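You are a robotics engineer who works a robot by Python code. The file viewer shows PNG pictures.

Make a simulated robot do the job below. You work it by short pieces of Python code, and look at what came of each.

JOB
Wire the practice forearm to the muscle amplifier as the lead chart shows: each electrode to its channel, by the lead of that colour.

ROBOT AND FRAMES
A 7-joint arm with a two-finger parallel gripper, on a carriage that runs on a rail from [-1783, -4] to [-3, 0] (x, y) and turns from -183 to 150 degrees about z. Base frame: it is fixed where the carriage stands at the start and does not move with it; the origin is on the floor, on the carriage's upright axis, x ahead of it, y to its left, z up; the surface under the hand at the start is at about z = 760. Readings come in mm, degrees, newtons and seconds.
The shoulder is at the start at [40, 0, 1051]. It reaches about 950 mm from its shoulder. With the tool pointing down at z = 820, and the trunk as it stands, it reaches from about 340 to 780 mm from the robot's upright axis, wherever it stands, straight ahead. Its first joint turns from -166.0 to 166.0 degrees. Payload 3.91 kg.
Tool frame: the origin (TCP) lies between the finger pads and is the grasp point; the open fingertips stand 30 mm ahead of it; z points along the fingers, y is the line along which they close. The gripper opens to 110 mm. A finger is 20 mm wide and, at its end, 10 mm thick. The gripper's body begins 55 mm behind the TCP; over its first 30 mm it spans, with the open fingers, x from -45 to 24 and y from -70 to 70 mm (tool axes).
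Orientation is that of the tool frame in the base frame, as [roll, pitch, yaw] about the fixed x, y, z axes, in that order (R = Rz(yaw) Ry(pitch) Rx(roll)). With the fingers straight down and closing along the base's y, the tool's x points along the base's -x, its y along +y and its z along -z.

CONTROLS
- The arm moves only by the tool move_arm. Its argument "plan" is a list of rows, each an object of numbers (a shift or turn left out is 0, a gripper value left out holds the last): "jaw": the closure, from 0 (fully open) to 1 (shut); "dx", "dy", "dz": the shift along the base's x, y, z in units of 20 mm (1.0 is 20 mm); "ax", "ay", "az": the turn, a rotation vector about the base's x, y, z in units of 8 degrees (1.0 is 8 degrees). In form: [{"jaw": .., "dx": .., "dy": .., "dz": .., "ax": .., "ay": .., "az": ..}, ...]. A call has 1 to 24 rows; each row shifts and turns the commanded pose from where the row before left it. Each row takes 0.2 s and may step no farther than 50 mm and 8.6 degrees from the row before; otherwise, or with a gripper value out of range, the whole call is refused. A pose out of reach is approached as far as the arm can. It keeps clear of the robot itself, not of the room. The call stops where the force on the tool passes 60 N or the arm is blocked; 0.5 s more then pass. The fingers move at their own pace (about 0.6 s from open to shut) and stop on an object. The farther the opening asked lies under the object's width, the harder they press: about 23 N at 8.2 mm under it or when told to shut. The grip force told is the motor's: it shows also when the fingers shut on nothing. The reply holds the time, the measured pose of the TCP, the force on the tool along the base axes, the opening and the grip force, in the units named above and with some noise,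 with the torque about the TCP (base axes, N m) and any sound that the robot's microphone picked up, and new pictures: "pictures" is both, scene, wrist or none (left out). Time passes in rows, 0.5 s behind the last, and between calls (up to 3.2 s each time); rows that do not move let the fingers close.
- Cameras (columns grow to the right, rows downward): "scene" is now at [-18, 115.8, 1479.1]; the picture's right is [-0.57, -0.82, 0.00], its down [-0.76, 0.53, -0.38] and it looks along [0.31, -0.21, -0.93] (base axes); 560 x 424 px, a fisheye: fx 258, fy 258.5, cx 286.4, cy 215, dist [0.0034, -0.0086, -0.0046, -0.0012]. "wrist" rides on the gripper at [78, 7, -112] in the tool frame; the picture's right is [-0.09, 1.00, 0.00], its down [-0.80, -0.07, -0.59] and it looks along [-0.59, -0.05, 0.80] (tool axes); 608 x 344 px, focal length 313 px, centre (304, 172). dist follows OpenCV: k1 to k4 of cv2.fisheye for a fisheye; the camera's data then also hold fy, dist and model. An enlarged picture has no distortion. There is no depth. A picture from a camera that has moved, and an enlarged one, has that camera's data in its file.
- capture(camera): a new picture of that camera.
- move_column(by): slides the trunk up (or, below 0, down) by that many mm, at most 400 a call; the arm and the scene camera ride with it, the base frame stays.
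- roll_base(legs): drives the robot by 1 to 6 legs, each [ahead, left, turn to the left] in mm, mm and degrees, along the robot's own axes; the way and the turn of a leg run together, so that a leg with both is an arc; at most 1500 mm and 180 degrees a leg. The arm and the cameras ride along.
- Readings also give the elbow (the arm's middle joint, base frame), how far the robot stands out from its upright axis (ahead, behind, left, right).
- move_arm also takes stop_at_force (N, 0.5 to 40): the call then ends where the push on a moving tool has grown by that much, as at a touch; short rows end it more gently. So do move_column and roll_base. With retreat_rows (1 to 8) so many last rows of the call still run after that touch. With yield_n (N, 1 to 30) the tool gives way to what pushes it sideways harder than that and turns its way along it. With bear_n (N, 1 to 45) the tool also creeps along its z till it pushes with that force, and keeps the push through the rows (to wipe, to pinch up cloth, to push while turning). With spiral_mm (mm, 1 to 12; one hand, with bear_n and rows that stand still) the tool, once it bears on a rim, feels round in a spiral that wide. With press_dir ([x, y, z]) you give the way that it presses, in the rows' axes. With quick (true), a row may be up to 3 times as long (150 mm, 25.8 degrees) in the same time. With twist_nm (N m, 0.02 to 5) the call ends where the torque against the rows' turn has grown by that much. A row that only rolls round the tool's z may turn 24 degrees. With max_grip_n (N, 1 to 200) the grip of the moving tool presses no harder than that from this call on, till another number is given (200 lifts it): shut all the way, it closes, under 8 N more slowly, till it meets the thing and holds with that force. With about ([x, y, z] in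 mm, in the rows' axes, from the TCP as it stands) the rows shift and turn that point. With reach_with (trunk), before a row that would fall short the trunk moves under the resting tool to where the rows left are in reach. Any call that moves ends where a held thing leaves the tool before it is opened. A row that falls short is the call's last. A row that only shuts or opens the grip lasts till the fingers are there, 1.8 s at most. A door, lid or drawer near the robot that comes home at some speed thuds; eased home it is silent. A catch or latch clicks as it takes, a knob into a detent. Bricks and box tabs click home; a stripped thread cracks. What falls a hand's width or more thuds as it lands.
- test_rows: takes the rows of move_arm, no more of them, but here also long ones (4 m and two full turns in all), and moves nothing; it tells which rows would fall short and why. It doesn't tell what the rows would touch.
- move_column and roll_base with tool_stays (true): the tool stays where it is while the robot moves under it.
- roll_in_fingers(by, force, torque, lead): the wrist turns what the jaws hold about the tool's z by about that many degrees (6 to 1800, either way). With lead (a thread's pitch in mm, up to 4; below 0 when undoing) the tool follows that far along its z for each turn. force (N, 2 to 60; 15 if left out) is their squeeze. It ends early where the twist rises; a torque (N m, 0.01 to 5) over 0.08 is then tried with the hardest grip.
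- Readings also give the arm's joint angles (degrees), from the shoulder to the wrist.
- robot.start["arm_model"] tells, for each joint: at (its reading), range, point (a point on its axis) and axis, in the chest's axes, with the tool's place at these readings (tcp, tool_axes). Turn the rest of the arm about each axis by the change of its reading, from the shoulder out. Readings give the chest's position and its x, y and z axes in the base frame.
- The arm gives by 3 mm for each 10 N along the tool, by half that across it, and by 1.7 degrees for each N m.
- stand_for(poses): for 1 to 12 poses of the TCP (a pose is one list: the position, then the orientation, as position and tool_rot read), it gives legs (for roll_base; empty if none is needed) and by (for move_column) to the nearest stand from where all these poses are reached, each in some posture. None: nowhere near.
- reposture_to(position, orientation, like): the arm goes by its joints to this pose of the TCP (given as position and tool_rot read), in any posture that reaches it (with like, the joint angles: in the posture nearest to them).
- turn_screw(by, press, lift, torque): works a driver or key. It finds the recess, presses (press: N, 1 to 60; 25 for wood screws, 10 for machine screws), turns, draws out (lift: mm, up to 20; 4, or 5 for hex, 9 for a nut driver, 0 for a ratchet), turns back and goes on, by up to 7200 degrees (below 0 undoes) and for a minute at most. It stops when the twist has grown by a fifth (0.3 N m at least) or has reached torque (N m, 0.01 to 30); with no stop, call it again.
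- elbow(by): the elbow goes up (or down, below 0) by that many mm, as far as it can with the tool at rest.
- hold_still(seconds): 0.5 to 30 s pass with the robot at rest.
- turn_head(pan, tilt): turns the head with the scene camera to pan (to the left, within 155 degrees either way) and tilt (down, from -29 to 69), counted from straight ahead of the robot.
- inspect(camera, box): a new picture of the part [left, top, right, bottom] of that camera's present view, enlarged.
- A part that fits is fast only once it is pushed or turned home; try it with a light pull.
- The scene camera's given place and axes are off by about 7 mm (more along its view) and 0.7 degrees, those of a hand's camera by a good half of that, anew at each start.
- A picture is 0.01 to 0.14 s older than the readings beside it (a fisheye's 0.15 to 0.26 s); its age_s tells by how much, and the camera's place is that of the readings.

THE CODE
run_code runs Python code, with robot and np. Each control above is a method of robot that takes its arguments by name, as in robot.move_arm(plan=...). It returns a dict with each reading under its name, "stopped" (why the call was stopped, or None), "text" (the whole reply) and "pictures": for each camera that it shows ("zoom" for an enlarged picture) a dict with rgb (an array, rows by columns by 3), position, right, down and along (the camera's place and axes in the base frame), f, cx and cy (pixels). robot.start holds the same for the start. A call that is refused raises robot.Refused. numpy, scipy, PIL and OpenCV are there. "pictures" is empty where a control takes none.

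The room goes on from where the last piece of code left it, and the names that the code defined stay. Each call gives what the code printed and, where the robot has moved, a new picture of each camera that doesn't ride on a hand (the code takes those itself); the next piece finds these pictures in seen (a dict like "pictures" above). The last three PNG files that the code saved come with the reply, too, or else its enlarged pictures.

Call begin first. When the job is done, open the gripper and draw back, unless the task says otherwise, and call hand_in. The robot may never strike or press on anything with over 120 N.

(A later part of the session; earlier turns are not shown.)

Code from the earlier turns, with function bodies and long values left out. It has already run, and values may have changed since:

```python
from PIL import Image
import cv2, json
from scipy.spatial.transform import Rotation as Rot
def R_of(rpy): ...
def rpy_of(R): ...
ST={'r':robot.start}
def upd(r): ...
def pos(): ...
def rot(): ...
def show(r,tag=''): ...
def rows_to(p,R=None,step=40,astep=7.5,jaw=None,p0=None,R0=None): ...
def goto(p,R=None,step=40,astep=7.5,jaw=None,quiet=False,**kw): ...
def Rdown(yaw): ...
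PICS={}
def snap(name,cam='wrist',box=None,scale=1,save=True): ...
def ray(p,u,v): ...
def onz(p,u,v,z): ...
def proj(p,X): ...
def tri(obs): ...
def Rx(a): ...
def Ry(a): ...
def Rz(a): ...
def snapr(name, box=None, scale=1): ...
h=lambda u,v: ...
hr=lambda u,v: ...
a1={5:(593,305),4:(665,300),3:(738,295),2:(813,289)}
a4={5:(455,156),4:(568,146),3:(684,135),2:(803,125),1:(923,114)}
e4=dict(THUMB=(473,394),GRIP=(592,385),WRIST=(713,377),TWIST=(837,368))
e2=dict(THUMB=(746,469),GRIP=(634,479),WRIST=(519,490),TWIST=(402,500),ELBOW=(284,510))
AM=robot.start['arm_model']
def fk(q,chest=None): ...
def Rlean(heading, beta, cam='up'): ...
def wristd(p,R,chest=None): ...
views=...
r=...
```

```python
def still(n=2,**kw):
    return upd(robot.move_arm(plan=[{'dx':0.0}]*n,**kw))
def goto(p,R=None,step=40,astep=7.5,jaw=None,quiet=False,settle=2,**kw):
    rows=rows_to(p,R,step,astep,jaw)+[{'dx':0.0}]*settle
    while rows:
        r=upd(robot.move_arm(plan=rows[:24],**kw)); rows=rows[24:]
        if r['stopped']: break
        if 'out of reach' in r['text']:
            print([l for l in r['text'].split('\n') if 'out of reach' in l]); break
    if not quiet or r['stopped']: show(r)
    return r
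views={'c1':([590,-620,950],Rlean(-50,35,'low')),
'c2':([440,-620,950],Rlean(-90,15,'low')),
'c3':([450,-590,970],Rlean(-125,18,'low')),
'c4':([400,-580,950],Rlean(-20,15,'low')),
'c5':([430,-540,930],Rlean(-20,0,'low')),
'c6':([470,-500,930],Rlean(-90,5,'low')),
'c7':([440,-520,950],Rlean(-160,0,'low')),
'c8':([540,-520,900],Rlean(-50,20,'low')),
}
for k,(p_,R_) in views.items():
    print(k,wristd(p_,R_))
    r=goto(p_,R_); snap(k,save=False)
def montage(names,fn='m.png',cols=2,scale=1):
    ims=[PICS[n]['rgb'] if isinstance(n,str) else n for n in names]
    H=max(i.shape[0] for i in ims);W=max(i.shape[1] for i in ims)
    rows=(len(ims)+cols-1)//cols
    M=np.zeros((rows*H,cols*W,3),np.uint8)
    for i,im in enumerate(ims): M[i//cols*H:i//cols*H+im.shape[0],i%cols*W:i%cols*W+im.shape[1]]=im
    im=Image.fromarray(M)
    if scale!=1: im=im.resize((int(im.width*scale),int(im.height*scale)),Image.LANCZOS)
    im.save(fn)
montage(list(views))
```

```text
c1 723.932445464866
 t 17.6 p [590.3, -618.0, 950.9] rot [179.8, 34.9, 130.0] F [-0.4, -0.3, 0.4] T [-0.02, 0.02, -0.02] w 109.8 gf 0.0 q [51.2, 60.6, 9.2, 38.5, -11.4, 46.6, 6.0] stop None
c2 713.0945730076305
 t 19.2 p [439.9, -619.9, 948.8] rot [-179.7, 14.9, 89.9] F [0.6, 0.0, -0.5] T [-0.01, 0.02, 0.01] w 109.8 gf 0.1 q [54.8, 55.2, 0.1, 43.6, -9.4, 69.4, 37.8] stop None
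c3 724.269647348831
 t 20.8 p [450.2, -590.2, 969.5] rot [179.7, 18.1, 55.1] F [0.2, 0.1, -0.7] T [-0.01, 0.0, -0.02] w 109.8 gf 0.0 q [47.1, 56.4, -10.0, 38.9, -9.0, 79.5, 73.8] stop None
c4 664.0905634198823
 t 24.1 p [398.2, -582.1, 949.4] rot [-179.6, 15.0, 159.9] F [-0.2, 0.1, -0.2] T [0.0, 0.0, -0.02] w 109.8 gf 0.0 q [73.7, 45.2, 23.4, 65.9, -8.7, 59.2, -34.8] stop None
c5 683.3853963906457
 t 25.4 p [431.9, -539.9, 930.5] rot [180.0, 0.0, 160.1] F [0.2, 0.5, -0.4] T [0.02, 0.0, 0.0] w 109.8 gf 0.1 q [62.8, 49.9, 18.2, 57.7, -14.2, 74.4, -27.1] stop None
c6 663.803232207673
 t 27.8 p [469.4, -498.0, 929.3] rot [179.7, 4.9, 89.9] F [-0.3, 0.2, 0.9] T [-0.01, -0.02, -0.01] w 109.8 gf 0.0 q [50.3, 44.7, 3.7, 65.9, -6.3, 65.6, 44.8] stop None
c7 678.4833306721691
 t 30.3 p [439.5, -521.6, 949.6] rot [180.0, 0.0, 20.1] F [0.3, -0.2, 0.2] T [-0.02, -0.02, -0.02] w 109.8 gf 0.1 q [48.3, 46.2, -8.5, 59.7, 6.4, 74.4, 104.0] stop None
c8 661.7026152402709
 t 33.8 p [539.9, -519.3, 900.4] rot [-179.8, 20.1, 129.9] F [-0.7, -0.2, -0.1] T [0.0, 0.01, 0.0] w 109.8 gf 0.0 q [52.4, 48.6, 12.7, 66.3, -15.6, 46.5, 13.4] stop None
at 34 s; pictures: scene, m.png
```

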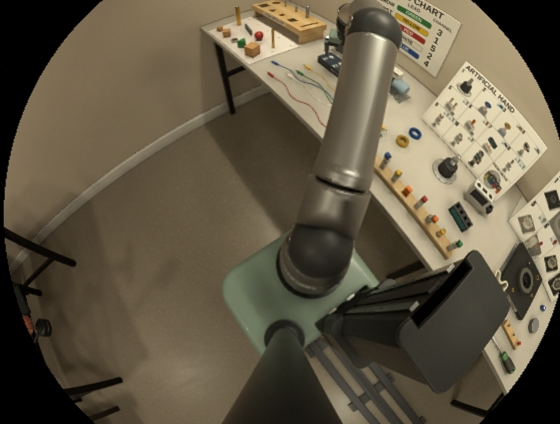

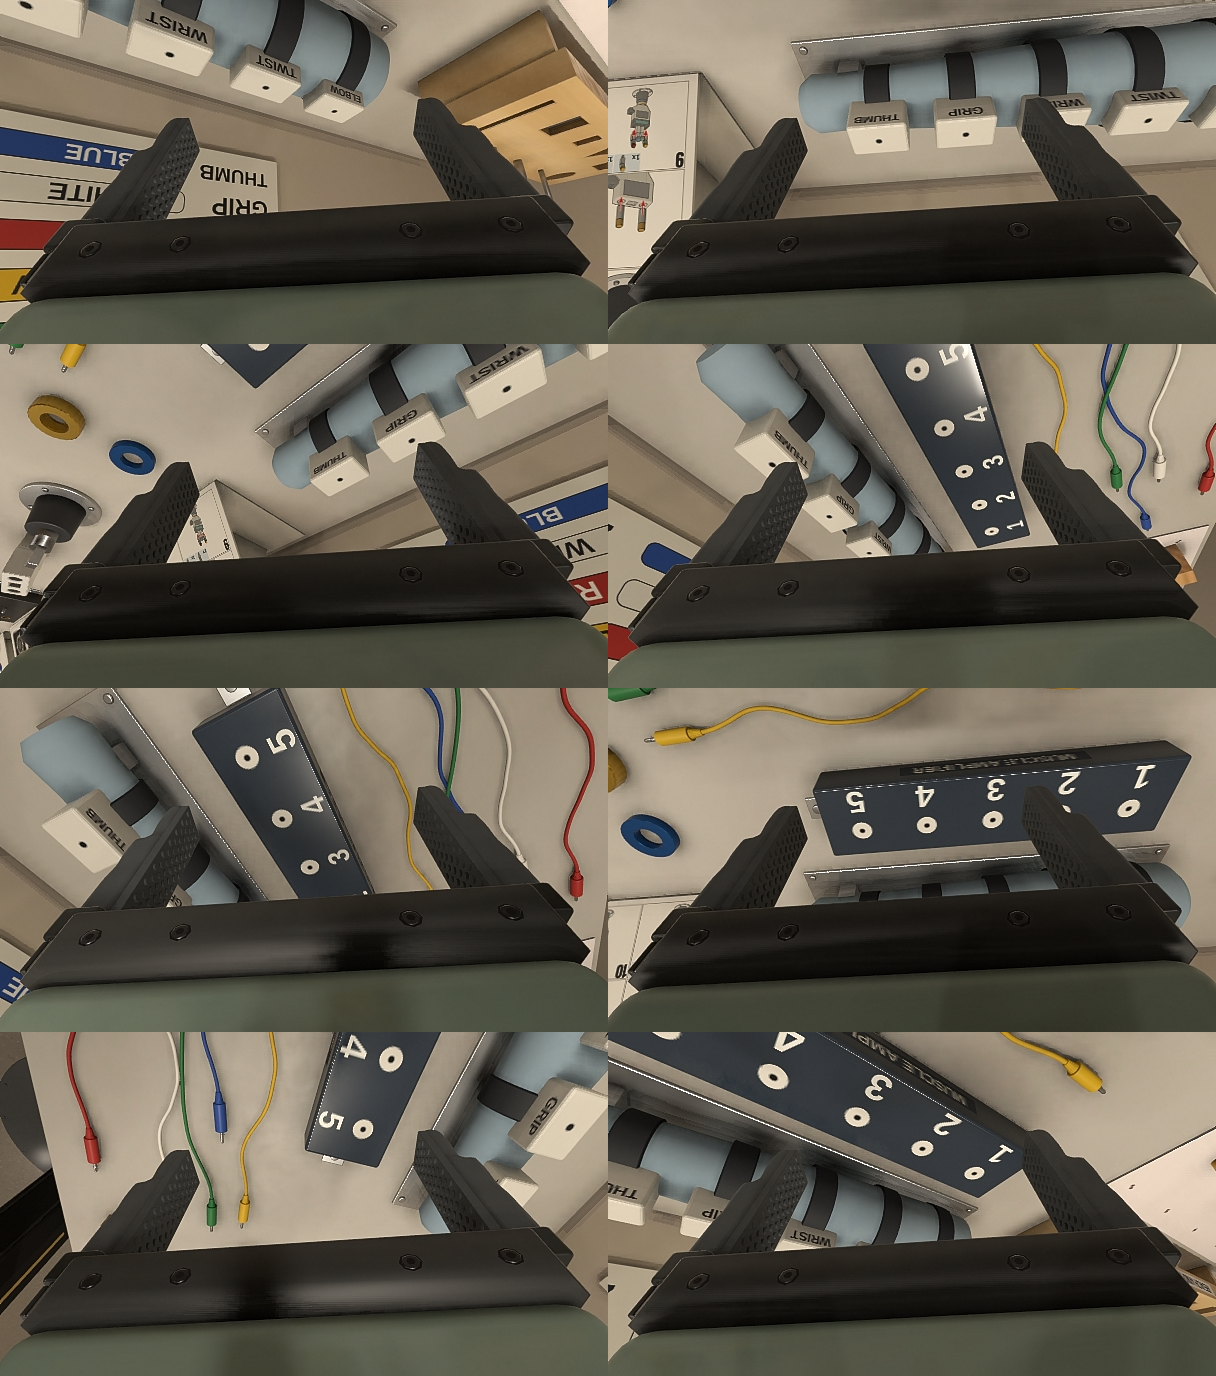

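```python
from scipy.optimize import least_squares
def dark(p,u,v,rad=3.5):
    if isinstance(p,str): p=PICS[p]
    g=p['rgb'].astype(float).mean(2)
    for it in range(4):
        R_=int(rad+2); ui,vi=int(round(u)),int(round(v))
        if ui-R_<0 or vi-R_<0 or ui+R_>=g.shape[1] or vi+R_>=g.shape[0]: return None
        yy,xx=np.mgrid[vi-R_:vi+R_+1,ui-R_:ui+R_+1]
        w=g[yy,xx]; m=(xx-u)**2+(yy-v)**2<=rad**2
        bg=np.percentile(w[m],80)
        ww=np.clip(bg*0.85-w,0,None)*m
        if ww.sum()==0: return None
        u=(ww*xx).sum()/ww.sum(); v=(ww*yy).sum()/ww.sum()
    return u+0.5,v+0.5
raw={
'c1':dict(WRIST=(170,55),TWIST=(265,87),ELBOW=(334,111)),
'c2':dict(THUMB=(879-608,141),GRIP=(966-608,134),TWIST=(1151-608,120)),
'c3':dict(THUMB=(340,479-344),GRIP=(412,440-344),WRIST=(506,389-344)),
'c4':{'5':(917-608,370-344),'4':(944-608,428-344),'3':(964-608,471-344),'2':(980-608,505-344),'1':(992-608,531-344),'GRIP':(829-608,516-344),'WRIST':(870-608,552-344)},
'c5':{'5':(247,757-688),'4':(282,818-688),'3':(310,867-688),'THUMB':(82,844-688)},
'c6':{'5':(862-608,830-688),'4':(927-608,825-688),'3':(993-608,819-688),'1':(1129-608,808-688)},
'c7':{'5':(363,1129-1032),'4':(391,1059-1032),'GRIP':(570,1127-1032)},
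'c8':{'4':(773-608,1077-1032),'3':(857-608,1117-1032),'2':(922-608,1148-1032),'1':(974-608,1173-1032)},
'a4':{**{str(k):h(*v) for k,v in a4.items()},**{k:h(*v) for k,v in e4.items()}},
'a2':{k:hr(*v) for k,v in e2.items()},
'b1':{'5':h(587,224),'4':h(689,267),'3':h(783,307)},
'b2':{'5':h(321,95),'4':h(446,65),'3':h(581,33),'THUMB':h(402,358),'GRIP':h(526,339),'WRIST':h(659,318),'TWIST':h(804,296)},
'b3':dict(GRIP=h(240,150),WRIST=h(435,208),TWIST=h(585,251),ELBOW=h(703,286)),
'b4':dict(WRIST=h(329,46),TWIST=h(555,114),ELBOW=h(706,159)),
}
OBS=[]
for n,d in raw.items():
    for k,(u,v) in d.items():
        c=dark(n,u-0.3,v-0.3,4.2 if len(k)>1 else 3.2)
        if c is None or np.hypot(c[0]-u,c[1]-v)>2: print('bad',n,k,c,u,v); continue
        OBS.append((n,k,c))
names=sorted({k for _,k,_ in OBS})
X0={k:tri([(n,*c) for n,kk,c in OBS if kk==k]) for k in names}
for k in names: print(k,X0[k])
def corr(p,c):
    Rc=np.array([p['right'],p['down'],p['along']]).T
    q=dict(p); R2=Rc@Rot.from_rotvec(c[3:6],degrees=True).as_matrix()
    q['position']=np.array(p['position'])+Rc@c[:3]; q['right'],q['down'],q['along']=R2.T
    return q
vn=list(raw)
def resid(x,pv=True):
    c=x[:6]; P=x[6:6+3*len(names)].reshape(-1,3); D=x[6+3*len(names):].reshape(-1,6)
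    Q={n:corr(PICS[n],c+D[i]) for i,n in enumerate(vn)}
    r_=[(proj(Q[n],P[names.index(k)])-uv)/0.3 for n,k,uv in OBS]
    return np.concatenate([np.concatenate(r_),c[:3]/4,c[3:]/0.5,(D[:,:3]/0.3).ravel(),(D[:,3:]/0.08).ravel()])
x0=np.concatenate([np.zeros(6)]+[X0[k][0] for k in names]+[np.zeros(6*len(vn))])
sol=least_squares(resid,x0)
CC=sol.x[:6]; SOCK={k:sol.x[6+3*i:9+3*i] for i,k in enumerate(names)}
print('cam',CC,'rms px',0.3*np.sqrt(np.mean(sol.fun[:2*len(OBS)]**2)))
cov=np.linalg.inv(sol.jac.T@sol.jac); print(np.sqrt(np.diag(cov))[:12])
for k in names: print(k,SOCK[k])
print(sol.x[6+3*len(names):].reshape(-1,6))
```

```text
bad c2 TWIST (np.float64(540.2008995230717), np.float64(120.7009941037973)) 543 120
1 (array([ 659.51, -579.11,  794.87]), [1.16, 0.64, 0.52, 1.26])
2 (array([ 598.46, -579.12,  795.08]), [1.1, 0.51, 1.22])
3 (array([ 538.5 , -579.7 ,  794.56]), [0.7, 1.62, 0.64, 1.17, 1.55, 1.15, 1.25])
4 (array([ 478.17, -580.05,  793.99]), [0.66, 1.54, 0.2, 2.23, 2.05, 1.64, 1.03, 1.25])
5 (array([ 417.6 , -580.22,  793.62]), [0.65, 1.54, 0.21, 1.71, 1.7, 0.86, 1.51])
ELBOW (array([ 689.79, -698.28,  856.27]), [0.38, 0.43, 0.16, 0.24])
GRIP (array([ 478.55, -697.5 ,  856.78]), [1.19, 1.63, 1.38, 2.4, 1.26, 1.39, 0.73, 1.53])
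THUMB (array([ 407.07, -698.29,  856.18]), [1.32, 1.63, 2.48, 1.0, 0.88, 0.77])
TWIST (array([ 619.83, -699.72,  854.73]), [0.31, 0.99, 0.7, 0.31, 0.38, 0.19])
WRIST (array([ 548.35, -697.28,  856.77]), [0.44, 2.54, 1.63, 0.84, 0.8, 0.38, 0.76, 1.48])
cam [-0.34  1.57  2.77  0.08  0.28  0.02] rms px 0.08749732373407292
[0.58 0.94 0.49 0.1  0.11 0.09 0.77 0.6  1.33 0.57 0.51 1.3 ]
1 [ 658.53 -579.17  797.64]
2 [ 598.75 -579.45  797.47]
3 [ 538.9  -579.73  797.21]
4 [ 478.98 -580.06  796.99]
5 [ 419.14 -580.31  796.81]
ELBOW [ 689.32 -696.8   858.66]
GRIP [ 479.43 -696.95  858.83]
THUMB [ 409.37 -697.32  858.6 ]
TWIST [ 619.23 -696.84  858.7 ]
WRIST [ 549.2  -696.66  858.93]
[[-0.18 -0.15 -0.2   0.05 -0.06  0.01]
 [-0.12  0.01  0.01 -0.   -0.04 -0.01]
 [ 0.12  0.17  0.03 -0.04  0.02  0.05]
 [-0.06 -0.06 -0.02  0.01 -0.02 -0.  ]
 [ 0.15  0.03  0.06 -0.01  0.06  0.  ]
 [-0.05  0.1  -0.05 -0.03 -0.01  0.01]
 [-0.07 -0.04 -0.04  0.02 -0.01 -0.01]
 [-0.01  0.17  0.35 -0.06 -0.01 -0.02]
 [ 0.02  0.27 -0.15 -0.11  0.03 -0.03]
 [ 0.1  -0.23  0.01  0.1   0.05 -0.03]
 [-0.03 -0.15  0.01  0.06 -0.01 -0.02]
 [-0.12  0.04 -0.01 -0.01 -0.04  0.  ]
 [-0.01 -0.07 -0.21  0.02 -0.01  0.04]
 [ 0.26 -0.07  0.23  0.01  0.06  0.01]]
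at 34 s; pictures: none, as the robot has not moved
```

```python
_snap=snap
def snap(name,cam='wrist',box=None,scale=1,save=True):
    p=_snap(name,cam,box,scale,save)
    if cam=='wrist':
        q=corr(p,CC); q['raw']=p; PICS[name]=q; return q
    return p
def jaw_for(w): return float(np.clip(1-w/110,0,1))
r=goto([330,-450,930],Rlean(-20,0,'low'))
r=goto([265,-452,860],Rlean(0,0,'low'),jaw=jaw_for(40))
snap('d1',scale=2)
snap('d1z',box=[204,0,404,150])
u=proj(seen['scene'],pos()); print(u)
snap('s1',cam='scene',box=[330,50,450,170])
```

```text
t 35.5 p [330.3, -449.7, 931.1] rot [180.0, 0.2, 160.2] F [-0.8, 0.5, 0.1] T [-0.03, 0.02, 0.0] w 109.8 gf 0.0 q [74.9, 29.7, 24.0, 94.6, -13.6, 58.4, -26.7] stop None
 t 36.9 p [266.3, -451.3, 859.8] rot [179.8, -0.1, 179.8] F [-0.1, 0.4, 0.1] T [0.04, -0.01, 0.02] w 40.0 gf 0.1 q [83.0, 32.3, 25.4, 104.6, -18.1, 47.3, -48.2] stop None
[385.06 115.33]
at 37 s; pictures: scene, d1.png, d1z.png, s1.png
```

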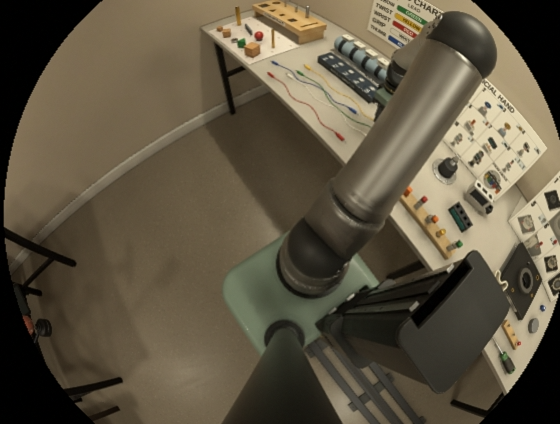

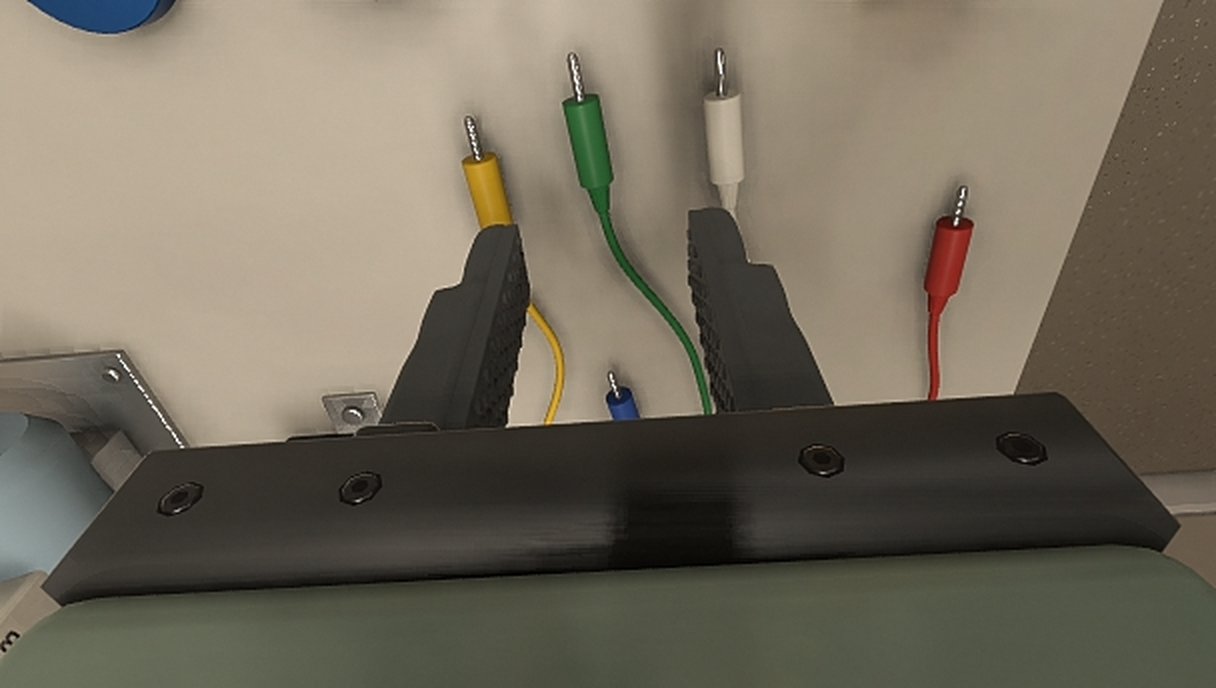

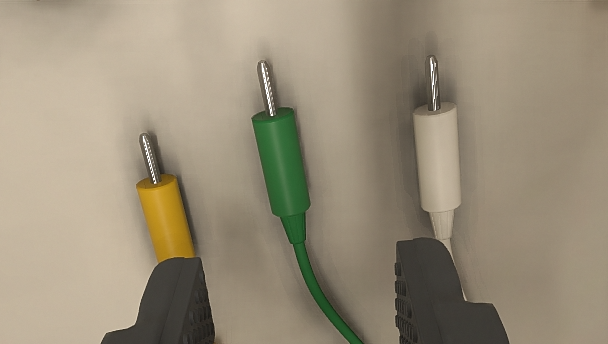

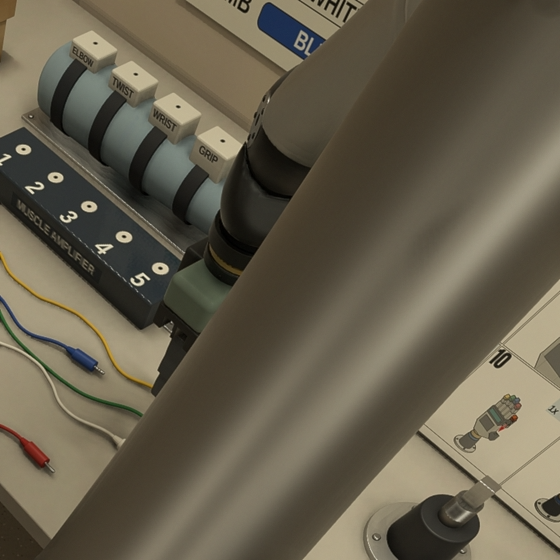

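```python
for nm,uv in dict(tip=(262.5,60),front=(273,114),back=(290.5,211),relief=(297,243),l=(253,120),r=(294,112),wtip=(432,55),wfront=(435,108),wback=(441,205),ytip=(144,132),yfront=(156,181)).items(): print(nm,onz('d1z',*uv,767))
r=goto([330,-420,1000],Rlean(-20,0,'low'))
r=goto([520,-150,1150],Rlean(-100,20,'low'))
u=proj(_snap('s0',cam='scene',save=False),pos()+[0,40,90]); print(u)
snap('s1',cam='scene',box=[u[0]-70,max(0,u[1]-70),u[0]+70,max(0,u[1]-70)+140])
```

```text
tip [ 231.3  -457.54  767.  ]
front [ 245.22 -456.4   767.  ]
back [ 273.43 -454.48  767.  ]
relief [ 283.82 -453.55  767.  ]
l [ 246.29 -462.09  767.  ]
r [ 245.23 -450.59  767.  ]
wtip [ 234.26 -412.95  767.  ]
wfront [ 247.81 -411.96  767.  ]
wback [ 275.82 -409.74  767.  ]
ytip [ 246.65 -492.79  767.  ]
yfront [ 260.66 -492.43  767.  ]
 t 38.2 p [330.5, -421.6, 1002.2] rot [-179.8, 0.1, 160.3] F [-0.3, 0.1, 0.3] T [0.02, 0.01, 0.01] w 40.0 gf 0.1 q [75.4, 22.2, 26.1, 94.3, -10.7, 65.8, -26.8] stop None
 t 40.9 p [516.3, -149.3, 1146.0] rot [179.7, 20.0, 79.4] F [-0.1, 0.8, 0.9] T [-0.02, 0.02, -0.02] w 40.0 gf 0.1 q [31.6, 16.1, 28.8, 81.5, -27.6, 86.8, 99.1] stop None
[228.69  -9.51]
at 41 s; pictures: scene, s1.png
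```

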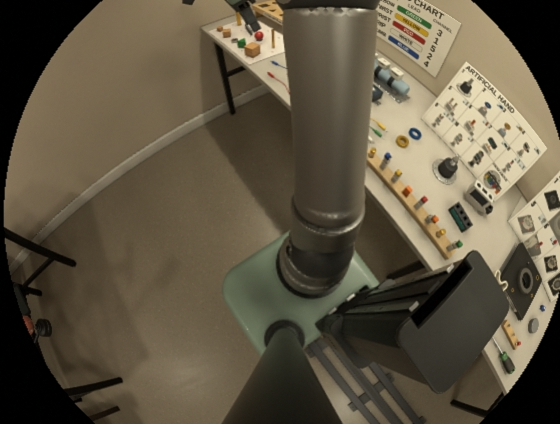

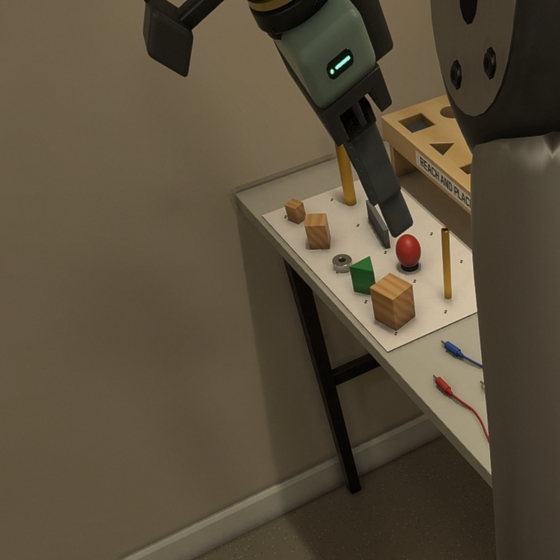

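```python
r=upd(robot.turn_head(pan=-35,tilt=38))
p0=_snap('s0',cam='scene',save=False)
u=proj(p0,pos()+rot()@[30,0,-70]); print(u)
p=snap('s1',cam='scene',box=[u[0]-55,u[1]-55,u[0]+55,u[1]+55],save=False)
im=p['rgb'].copy()
im=cv2.resize(im,None,fx=2,fy=2,interpolation=cv2.INTER_CUBIC)
for x in range(-60,121,20):
    for z in range(-160,41,20):
        uv=proj(p,pos()+rot()@[x,0,z])*2
        cv2.circle(im,(int(uv[0]),int(uv[1])),2,(255,255,0) if x and z else (255,0,0),-1)
uv=proj(p,pos()+rot()@[78,7,-112])*2; cv2.circle(im,(int(uv[0]),int(uv[1])),4,(0,255,255),-1)
Image.fromarray(im).save('s1.png')
```

```text
[227.09 157.28]
at 42 s; pictures: scene, s1.png
```

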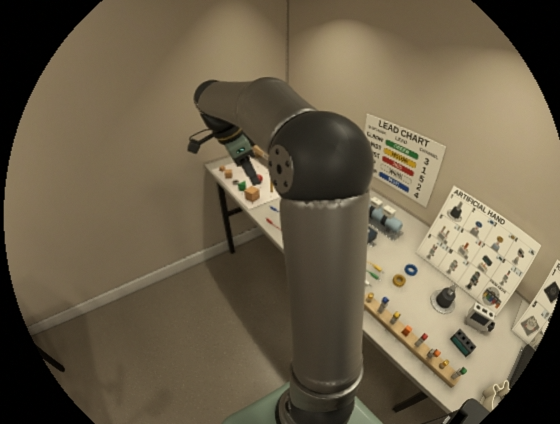

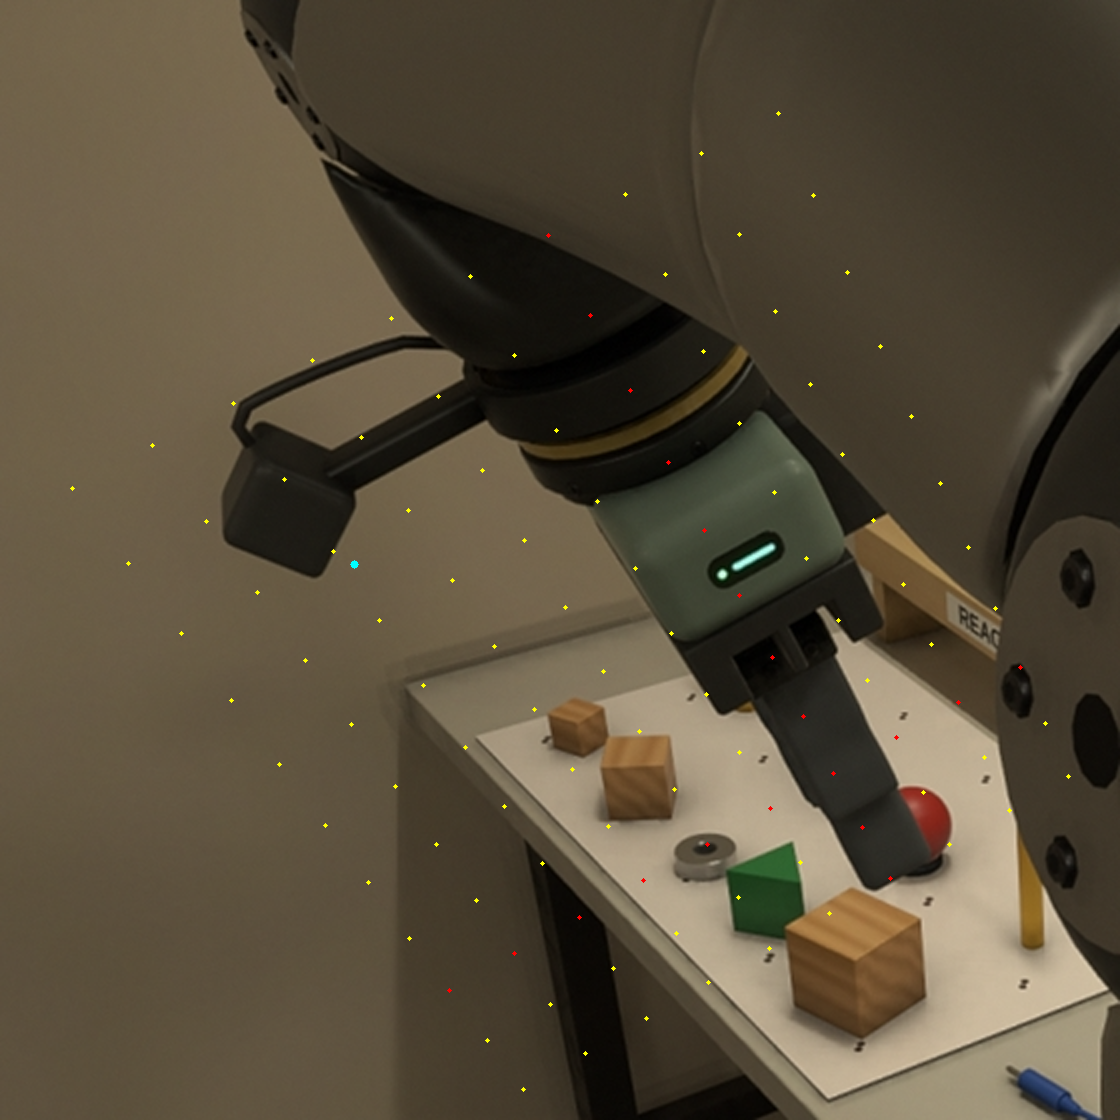

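```python
def fine(p,R,tol=0.35,atol=0.25,n=4,quiet=False):
    for i in range(n):
        e=np.linalg.norm(np.array(p)-pos()); a=np.degrees(Rot.from_matrix(R@rot().T).magnitude())
        if e<tol and a<atol: break
        r=goto(p,R,quiet=True,settle=1)
        if r['stopped']: break
    if not quiet: print('fine err',np.array(p)-pos(),'ang',Rot.from_matrix(R@rot().T).as_rotvec(degrees=True))
def hd(a): return np.array([np.cos(np.radians(a)),np.sin(np.radians(a)),0])
RP=6.0; LB=30.0; LP=14.0
def overlay(name,front,axis,scale=2,fn=None,extra=()):
    p=PICS[name]; im=cv2.resize(p['rgb'],None,fx=scale,fy=scale,interpolation=cv2.INTER_CUBIC)
    axis=np.array(axis,float);axis/=np.linalg.norm(axis); front=np.array(front,float)
    e1=np.cross(axis,front-p['position']);e1/=np.linalg.norm(e1);e2=np.cross(axis,e1)
    P=lambda X:tuple(int(round((c*scale-0.5)*16)) for c in proj(p,X))
    for c,rr in((front,RP),(front-LB*axis,RP),(front,2)):
        for t in np.linspace(0,2*np.pi,24,endpoint=False):
            cv2.circle(im,P(c+rr*(np.cos(t)*e1+np.sin(t)*e2)),16,(255,0,255),-1,cv2.LINE_AA,4)
    for sg in(1,-1):
        for t in np.linspace(0,LB,11): cv2.circle(im,P(front-t*axis+sg*RP*e1),16,(255,0,255),-1,cv2.LINE_AA,4)
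    cv2.circle(im,P(front+LP*axis),32,(255,0,0),-1,cv2.LINE_AA,4)
    for X in extra: cv2.circle(im,P(X),32,(0,255,255),-1,cv2.LINE_AA,4)
    Image.fromarray(im).save((fn or name)+'.png'); return im
def zoomat(name,X,half=55,save=True):
    p=snap('_t',save=False); u,v=proj(p,X)
    hw=half*608/344
    l=int(np.clip(u-hw,0,608-2*hw)); t=int(np.clip(v-half,0,344-2*half))
    return snap(name,box=[l,t,l+int(2*hw),t+2*half],save=save)
def grasp_pose(front,head,alpha,back=18.5,ztab=760.0,clear=0.7):
    # TCP pose so that the pads' contact line is centred 'back' mm behind the plug's front face
    al=np.radians(alpha); R=Rlean(head,alpha,'up')
    depth=30*np.cos(al)+10*np.sin(al); s_low=30*np.sin(al)-10*np.cos(al)
    hh=RP-clear
    s0=s_low-hh*np.tan(al); s1=s_low+min(hh/max(np.tan(al),1e-6),20*np.cos(al))
    sc=(s0+s1)/2
    p=np.array(front,float)-hd(head)*(back+sc); p[2]=ztab+clear+depth
    return p,R
r=upd(robot.turn_head(pan=-45,tilt=50))
front=np.array([245.2,-456.4,766]); head=184.1
pg,Rg=grasp_pose(front,head,17); print(pg)
r=goto([330,-420,980],Rlean(-20,0,'low'))
r=goto(pg+[0,0,35],Rg,jaw=jaw_for(26))
fine(pg+[0,0,35],Rg)
zoomat('g1',front-8*hd(head),save=False); overlay('g1',front,hd(head))
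```

```text
[ 270.7  -454.57  792.31]
 t 46.3 p [332.3, -421.3, 980.9] rot [179.8, -0.2, 160.1] F [0.3, 0.5, -0.1] T [-0.05, 0.01, 0.01] w 40.0 gf 0.0 q [75.5, 23.9, 26.4, 95.6, -11.5, 63.6, -25.9] stop None
 t 47.9 p [268.8, -454.0, 825.4] rot [-179.7, -17.0, -175.9] F [-0.5, 0.6, 0.0] T [0.02, -0.01, 0.01] w 25.8 gf 0.2 q [72.3, 39.0, 20.3, 99.7, -33.2, 56.9, -37.6] stop None
fine err [-0.2  -0.47 -0.89] ang [ 0.37  0.13 -0.02]
at 50 s; pictures: scene, g1.png
```

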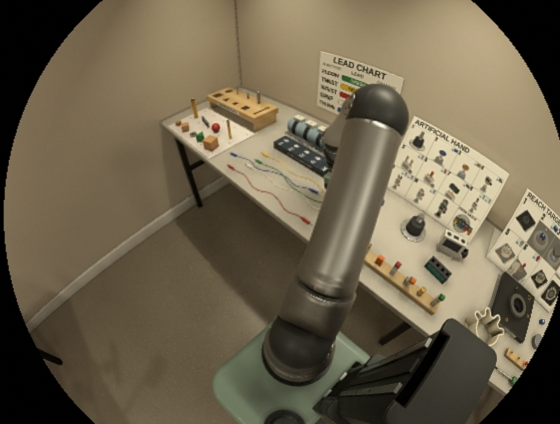

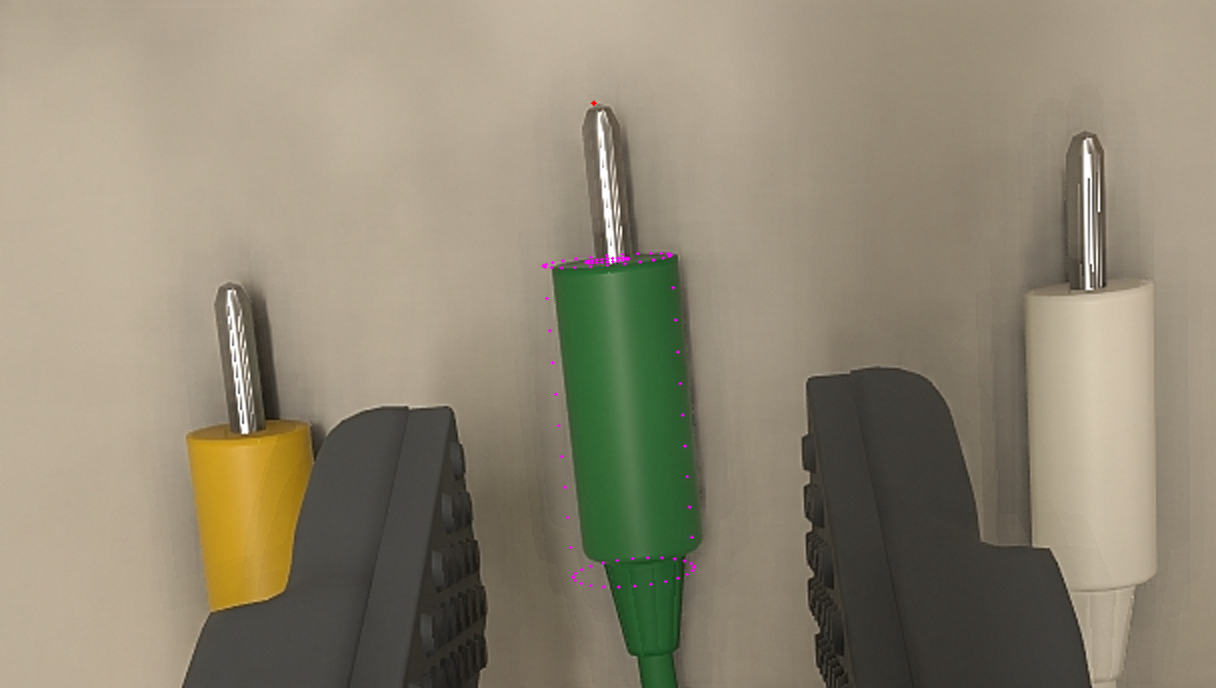

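```python
LB=28.0
def plug_from(name,tip,front,back,s=2,z=766):
    T,F,B=[onz(name,u/s,v/s,z) for u,v in (tip,front,back)]
    a=T-B; head=np.degrees(np.arctan2(a[1],a[0]))
    print('front',F,'head',round(head,1),'pin',round(np.linalg.norm(T-F),1),'body',round(np.linalg.norm(F-B),1))
    return F,head
front,head=plug_from('g1',(599,104),(615,262),(641,549))
pg,Rg=grasp_pose(front,head,17,back=17.5); print(pg)
r=goto(pg+[0,0,6],Rg)
for i in range(3):
    r=goto(pg+[0,0,6],Rg,settle=1,quiet=True); print(pos()-pg, Rot.from_matrix(Rg@rot().T).as_rotvec(degrees=True))
r=upd(robot.move_arm(plan=[{'dz':-0.04}]*12,stop_at_force=2.0)); print(r['text'])
zoomat('g2',front-8*hd(head),save=False); overlay('g2',front,hd(head));
```

```text
front [ 245.34 -455.69  766.  ] head -175.3 pin 14.1 body 27.5
[ 269.82 -453.67  792.31]
 t 50.8 p [268.6, -451.5, 797.8] rot [179.9, -17.3, -175.3] F [-0.6, 0.2, 0.3] T [-0.03, -0.03, -0.03] w 25.8 gf 0.1 q [71.1, 41.8, 19.0, 100.1, -34.4, 54.5, -36.5] stop None
[2.28 0.27 5.99] [-0.11  0.19  0.05]
[-1.72 -0.73  6.59] [-0.11  0.19  0.05]
[-0.22 -0.93  5.69] [ 0.21 -0.18  0.06]
time_s: 55.4
position: [269.8, -453.8, 791.7]
tool_rot: [-179.9, -17.1, -175.4]
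ft_force: [0.0, -0.2, 0.0]
ft_torque: [-0.01, 0.01, 0.03]
grip_width: 25.8
gripper_force: 0.2
joint angles: [71.8, 42.6, 19.8, 100.0, -35.8, 53.9, -35.3]
elbow: [142.7, -266.3, 1234.4]
joints allow a turn about the tool's z of: [280.0, -150.0]
trunk travel left (down, up): [-426.0, 164.0]
robot x, y, heading: [3.3, 4.4, -0.1]
stands out: [392.0, 1993.0, 229.0, 510.0]
chest position: [-0.3, 1.0, 980.2]
chest axes: [[1.0, 0.0, 0.0], [0.0, 1.0, 0.0], [0.0, 0.0, 1.0]]
head pan, tilt: [-45.0, 49.9]
stopped in row 11: the force on the tool changed by as much as was asked; the commanded pose now lies on the row's line, as far along as the tool got
at 55 s; pictures: scene, g2.png
```

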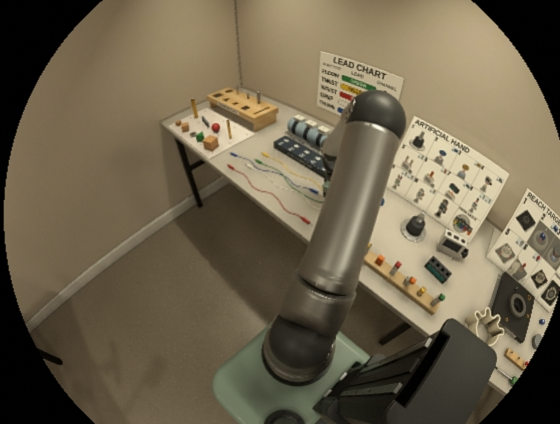

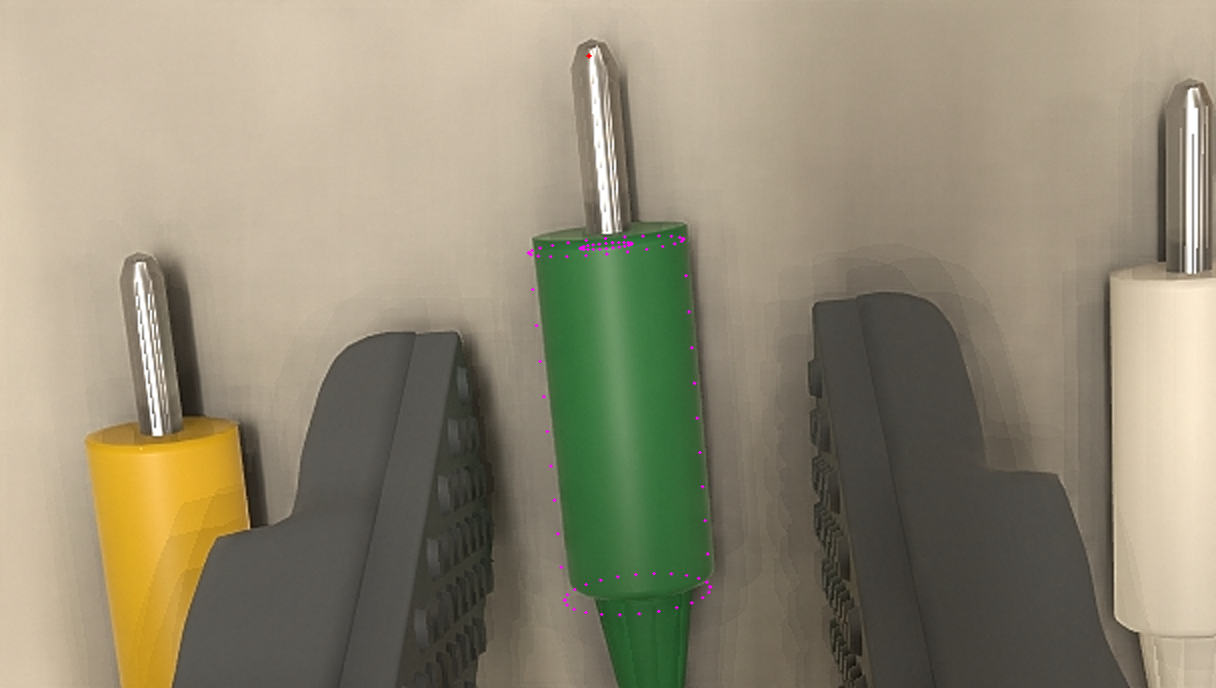

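```python
for n in ['c1','c2','c3','c4','c5','c6','c7','c8','d1','g1','g2']:
    p=PICS[n].get('raw',PICS[n]); Rc=np.array([p['right'],p['down'],p['along']]).T
    print(n,p['R'].T@(p['position']-p['tcp']), Rot.from_matrix(p['R'].T@Rc).as_euler('xyz',degrees=True))
for i in range(4):
    r=upd(robot.hold_still(seconds=0.5)); p=robot.capture(camera='wrist')
    print(r['position'],r['tool_rot'],r['chest position'],r['ft_force'],p['pictures']['wrist']['position'],p.get('position'))
print(list(p.keys()))
```

```text
c1 [  77.91    7.8  -111.75] [-36.47   0.01  95.  ]
c2 [  79.13    7.72 -113.4 ] [-36.45   0.08  95.06]
c3 [  78.39    5.79 -112.49] [-36.51  -0.1   94.94]
c4 [  77.42    9.95 -112.65] [-36.51   0.    94.96]
c5 [  78.7     7.35 -113.  ] [-36.47   0.14  94.93]
c6 [  78.57    7.43 -111.58] [-36.56   0.01  95.07]
c7 [  79.58    4.84 -112.7 ] [-36.47  -0.04  95.  ]
c8 [  78.43    8.1  -112.85] [-36.54   0.09  95.12]
d1 [  78.02    7.72 -113.34] [-36.5   -0.01  95.23]
g1 [  78.21    8.8  -111.86] [-36.46   0.12  94.91]
g2 [  78.91    9.02 -113.01] [-36.42  -0.06  95.07]
[269.6, -453.9, 791.7] [-179.8, -17.1, -175.4] [-0.3, 1.0, 980.3] [-1.1, -0.9, -0.2] [ 226.8 -448.   922.9] None
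[269.7, -453.9, 791.7] [-179.8, -17.1, -175.4] [-0.3, 1.0, 980.3] [0.0, 0.4, 0.9] [ 226.9 -448.   922.9] None
[269.7, -453.9, 791.7] [-179.8, -17.1, -175.4] [-0.3, 1.0, 980.3] [1.1, 1.2, 0.6] [ 226.9 -448.   922.9] None
[269.6, -453.9, 791.7] [-179.8, -17.1, -175.4] [-0.3, 1.0, 980.3] [-0.3, -0.3, -1.4] [ 226.9 -448.   922.9] None
['stopped', 'text', 'taken', 'pictures']
at 57 s; pictures: scene
```

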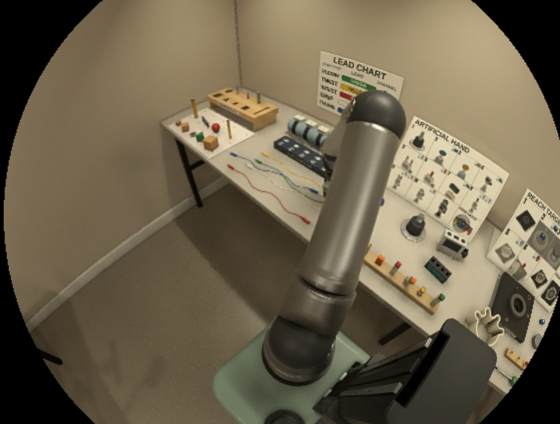

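```python
print(onz('g1',1086/2,131/2,766),onz('g2',1190/2,79/2,766),onz('g1',230/2,282/2,766),onz('g2',139/2,252/2,766))
offs=[];Rs=[]
for n,p in PICS.items():
    p=p.get('raw',p)
    if p.get('model')=='fisheye' or np.linalg.norm(p['position']-p['tcp'])>200 or n[0] in 'ab': continue
    Rc=np.array([p['right'],p['down'],p['along']]).T
    offs.append(p['R'].T@(p['position']-p['tcp'])); Rs.append(p['R'].T@Rc)
OFF=np.mean(offs,0); RTC=Rot.from_matrix(Rs).mean().as_matrix(); print(OFF)
def campose(p=None):
    if p is None: p=robot.capture(camera='wrist')['pictures']['wrist']
    p=p.get('raw',p)
    Rc=Rot.from_matrix(np.array([p['right'],p['down'],p['along']]).T).as_matrix()
    R=Rc@RTC.T
    return p['position']-R@OFF,R
ref=None
for i,d in enumerate([0,0.1,0.1,0.1,-0.1,-0.1,0.1]):
    r=upd(robot.move_arm(plan=[{'dz':d},{'dz':0.0},{'dz':0.0}]))
    p=snap('t%d'%i,box=[204,40,404,153],save=False)
    g=p['rgb'].astype(float); m=(g[...,0]>g[...,2]+70)&(g[...,1]>g[...,2]+40)
    yy,xx=np.nonzero(m); top=yy.min(); 
    mg=(g[...,1]>g[...,0]+20); yy2,xx2=np.nonzero(mg); mg[yy2.min()+90:]=0; yy2,xx2=np.nonzero(mg)
    print(pos(),campose(p)[0],fk(r['joint angles'],[0,0,981])[0],np.array(r['chest position']),onz(p,xx2.mean(),yy2.mean(),766))
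```

```text
[ 234.05 -412.38  766.  ] [ 233.12 -411.85  766.  ] [ 246.91 -492.24  766.  ] [ 245.82 -492.15  766.  ]
[  78.48    7.79 -112.69]
[ 269.6 -453.9  791.7] [ 269.13 -452.84  792.09] [ 269.5  -453.57  792.58] [ -0.3   1.  980.3] [ 251.1  -454.87  766.  ]
[ 268.7 -454.1  793. ] [ 269.37 -453.45  792.51] [ 269.45 -453.45  793.49] [ -0.3   1.  980.3] [ 251.38 -455.47  766.  ]
[ 270.1 -454.2  795.7] [ 270.76 -453.32  794.7 ] [ 270.33 -453.77  795.85] [ -0.3   1.  980.3] [ 252.9  -455.37  766.  ]
[ 270.1 -454.2  797.1] [ 268.68 -453.09  796.77] [ 269.3  -454.16  797.72] [ -0.3   1.  980.3] [ 250.92 -455.12  766.  ]
[ 268.7 -454.3  794.1] [ 270.06 -451.93  794.23] [ 269.54 -454.14  795.76] [ -0.3   1.  980.3] [ 252.04 -453.94  766.  ]
[ 270.4 -454.5  792. ] [ 270.2  -453.69  793.52] [ 270.7  -454.17  793.9 ] [ -0.3   1.  980.3] [ 251.36 -454.98  766.  ]
[ 270.2 -454.5  795.8] [ 270.58 -454.03  794.8 ] [ 270.75 -454.36  795.7 ] [ -0.3   1.  980.3] [ 251.9  -455.28  766.  ]
at 62 s; pictures: scene, 098_zoom.png, 100_zoom.png, 102_zoom.png
```

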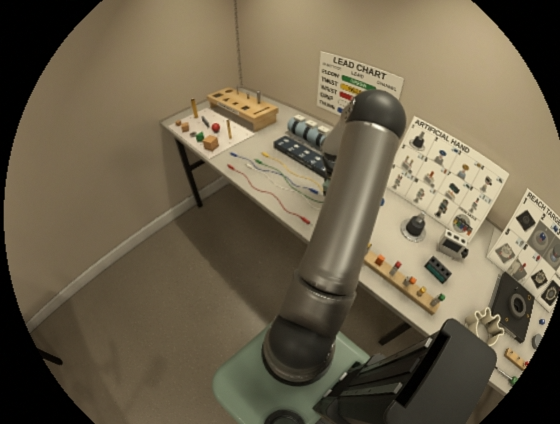

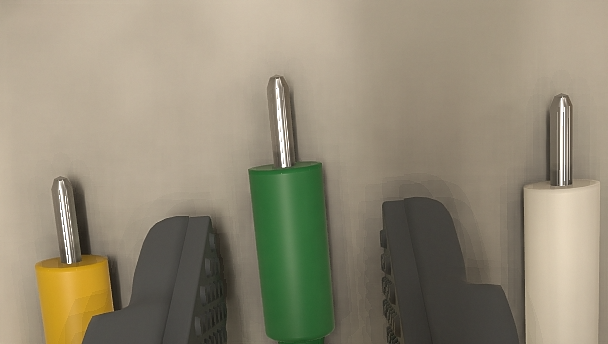

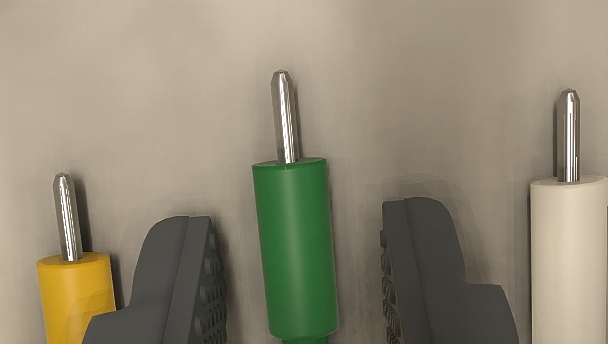

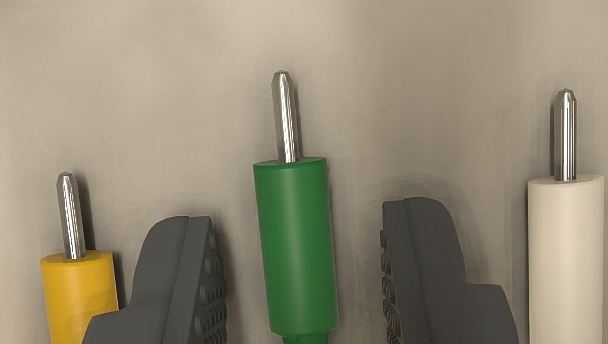

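```python
hist={'c1':[51.2,60.6,9.2,38.5,-11.4,46.6,6.0],'c2':[54.8,55.2,0.1,43.6,-9.4,69.4,37.8],'c3':[47.1,56.4,-10.0,38.9,-9.0,79.5,73.8],'c4':[73.7,45.2,23.4,65.9,-8.7,59.2,-34.8],'c5':[62.8,49.9,18.2,57.7,-14.2,74.4,-27.1],'c6':[50.3,44.7,3.7,65.9,-6.3,65.6,44.8],'c7':[48.3,46.2,-8.5,59.7,6.4,74.4,104.0],'c8':[52.4,48.6,12.7,66.3,-15.6,46.5,13.4],'d1':[83.0,32.3,25.4,104.6,-18.1,47.3,-48.2],'b1':[60.4,40.8,9.1,65.2,-6.0,74.7,8.0],'b2':[43.4,70.2,-2.4,11.1,-11.8,88.8,53.1],'b3':[50.7,53.6,7.1,48.6,-11.6,50.1,12.0],'b4':[52.3,58.9,8.1,46.8,-12.6,29.9,7.7],'g2':[71.8,42.6,19.8,100.0,-35.8,53.9,-35.3]}
E=[]
for n,q in hist.items():
    f,Rf,_=fk(q,[0,0,981]); c,Rc=campose(PICS[n])
    E.append(np.r_[PICS[n]['tcp']-f,c-f]); print(n,E[-1],Rot.from_matrix(Rc@Rot.from_matrix(Rf).as_matrix().T).as_rotvec(degrees=True))
print(np.mean(E,0),np.std(E,0))
def resid(x):
    c=x[:6]; P=x[6:6+3*len(names)].reshape(-1,3); D=x[6+3*len(names):].reshape(-1,6)
    Q={n:corr(PICS[n],c+D[i]) for i,n in enumerate(vn)}
    r_=[(proj(Q[n],P[names.index(k)])-uv)/0.12 for n,k,uv in OBS]
    return np.concatenate([np.concatenate(r_),c[:3]/3,c[3:]/0.4,(D[:,:3]/0.7).ravel(),(D[:,3:]/0.06).ravel()])
sol2=least_squares(resid,sol.x)
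print(sol2.x[:6]); print(sol2.x[6:36].reshape(-1,3)); print(np.std(sol2.x[36:].reshape(-1,6),0))
```

```text
c1 [0.74 0.89 1.59 1.43 0.17 1.13] [-0.06 -0.02 -0.  ]
c2 [-0.36  0.38 -2.12 -0.32  1.22 -1.65] [-0.04  0.   -0.  ]
c3 [ 0.91  1.11 -2.76 -0.9   2.14 -2.87] [0.03 0.09 0.07]
c4 [-0.7  -1.   -0.73  1.1   0.74 -0.46] [ 0.11  0.01 -0.01]
c5 [ 0.76 -0.12 -0.82  0.54 -0.06 -0.53] [-0.02  0.03  0.05]
c6 [-0.7   1.   -0.22 -1.1   0.86 -1.22] [0.08 0.07 0.03]
c7 [ 0.05 -0.28 -2.44  0.09  2.91 -2.45] [0.12 0.1  0.06]
c8 [-0.84  0.44 -0.21 -0.53  0.61  0.07] [ 0.04 -0.11 -0.04]
d1 [-0.18  0.05 -0.58  0.27 -0.33  0.08] [0.   0.05 0.  ]
b1 [ 0.25 -0.37  1.89  0.59  0.43  2.05] [ 0.02  0.1  -0.04]
b2 [-0.56  0.03  0.14 -0.59  0.96 -0.43] [ 0.12  0.17 -0.03]
b3 [ 0.4   0.89  0.4   0.84 -0.24  0.53] [0.01 0.03 0.01]
b4 [-1.14 -1.05 -0.43 -0.9  -0.07  0.01] [-0.05  0.08 -0.16]
g2 [ 0.07  0.15 -0.39 -0.5   1.17 -0.  ] [0.08 0.09 0.03]
[-0.1   0.15 -0.48  0.    0.75 -0.41] [0.63 0.67 1.29 0.78 0.89 1.27]
[ 0.03  1.99  2.57  0.12  0.21 -0.05]
[[ 658.66 -579.36  797.45]
 [ 598.69 -579.53  797.53]
 [ 538.8  -579.71  797.5 ]
 [ 478.92 -580.    797.43]
 [ 419.04 -580.2   797.41]
 [ 689.3  -696.67  858.84]
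 [ 479.36 -696.91  859.2 ]
 [ 409.44 -697.1   859.22]
 [ 619.19 -696.64  859.03]
 [ 549.21 -696.64  859.21]]
[0.28 0.38 0.45 0.02 0.02 0.03]
at 62 s; pictures: none, as the robot has not moved
```

```python
CC=sol2.x[:6]; SOCK={k:sol2.x[6+3*i:9+3*i] for i,k in enumerate(names)}
def pos():
    r=ST['r']; f=fk(r['joint angles'],[0,0.3,r['chest position'][2]])[0]
    return np.array([0.65,0.65,0.45])*f+np.array([0.35,0.35,0.55])*np.array(r['position'])
def snap(name,cam='wrist',box=None,scale=1,save=True):
    p=_snap(name,cam,box,scale,save)
    if cam=='wrist':
        c,R=campose(p); t=0.75*pos()+0.25*c
        p2=dict(p); p2['position']=t+R@OFF; p2['tcp']=t; p2['R']=R
        q=corr(p2,CC); q['raw']=p; PICS[name]=q; return q
    return p
def step(d,n=1,settle=2,**kw):
    d=np.array(d,float)/n/20
    r=upd(robot.move_arm(plan=[dict(dx=float(d[0]),dy=float(d[1]),dz=float(d[2])) for _ in range(n)]+[{'dx':0.0}]*settle,**kw)); return r
def grip(w):
    r=upd(robot.move_arm(plan=[{'jaw':jaw_for(w)},{'dx':0.0},{'dx':0.0}])); show(r,'grip'); return r
GB=[204,30,404,143]
r=step([0,0,792.6-pos()[2]]); show(r)
snap('g3',box=GB,save=False)
grip(0)
snap('g4',box=GB,save=False)
r=step([0,0,15],3); show(r)
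snap('g5',box=GB,save=False)
montage(['g3','g4','g5'])
```

```text
t 63.0 p [268.4, -455.4, 793.5] rot [-179.8, -17.1, -175.4] F [-0.4, -0.6, -0.7] T [0.0, -0.01, 0.02] w 25.8 gf 0.0 q [71.7, 42.4, 19.7, 100.0, -35.6, 54.0, -35.5] stop None
grip t 64.0 p [268.4, -455.4, 793.5] rot [-179.8, -17.1, -175.4] F [0.5, -0.7, -0.6] T [0.0, 0.0, -0.01] w 10.8 gf 23.2 q [71.7, 42.4, 19.7, 100.1, -35.6, 54.0, -35.5] stop None
 t 65.1 p [268.1, -453.8, 807.2] rot [-179.8, -17.1, -175.4] F [0.1, -0.1, -0.1] T [-0.03, 0.0, -0.01] w 10.8 gf 23.0 q [72.1, 40.8, 20.1, 100.0, -34.7, 55.4, -36.5] stop None
at 65 s; pictures: scene, m.png
```

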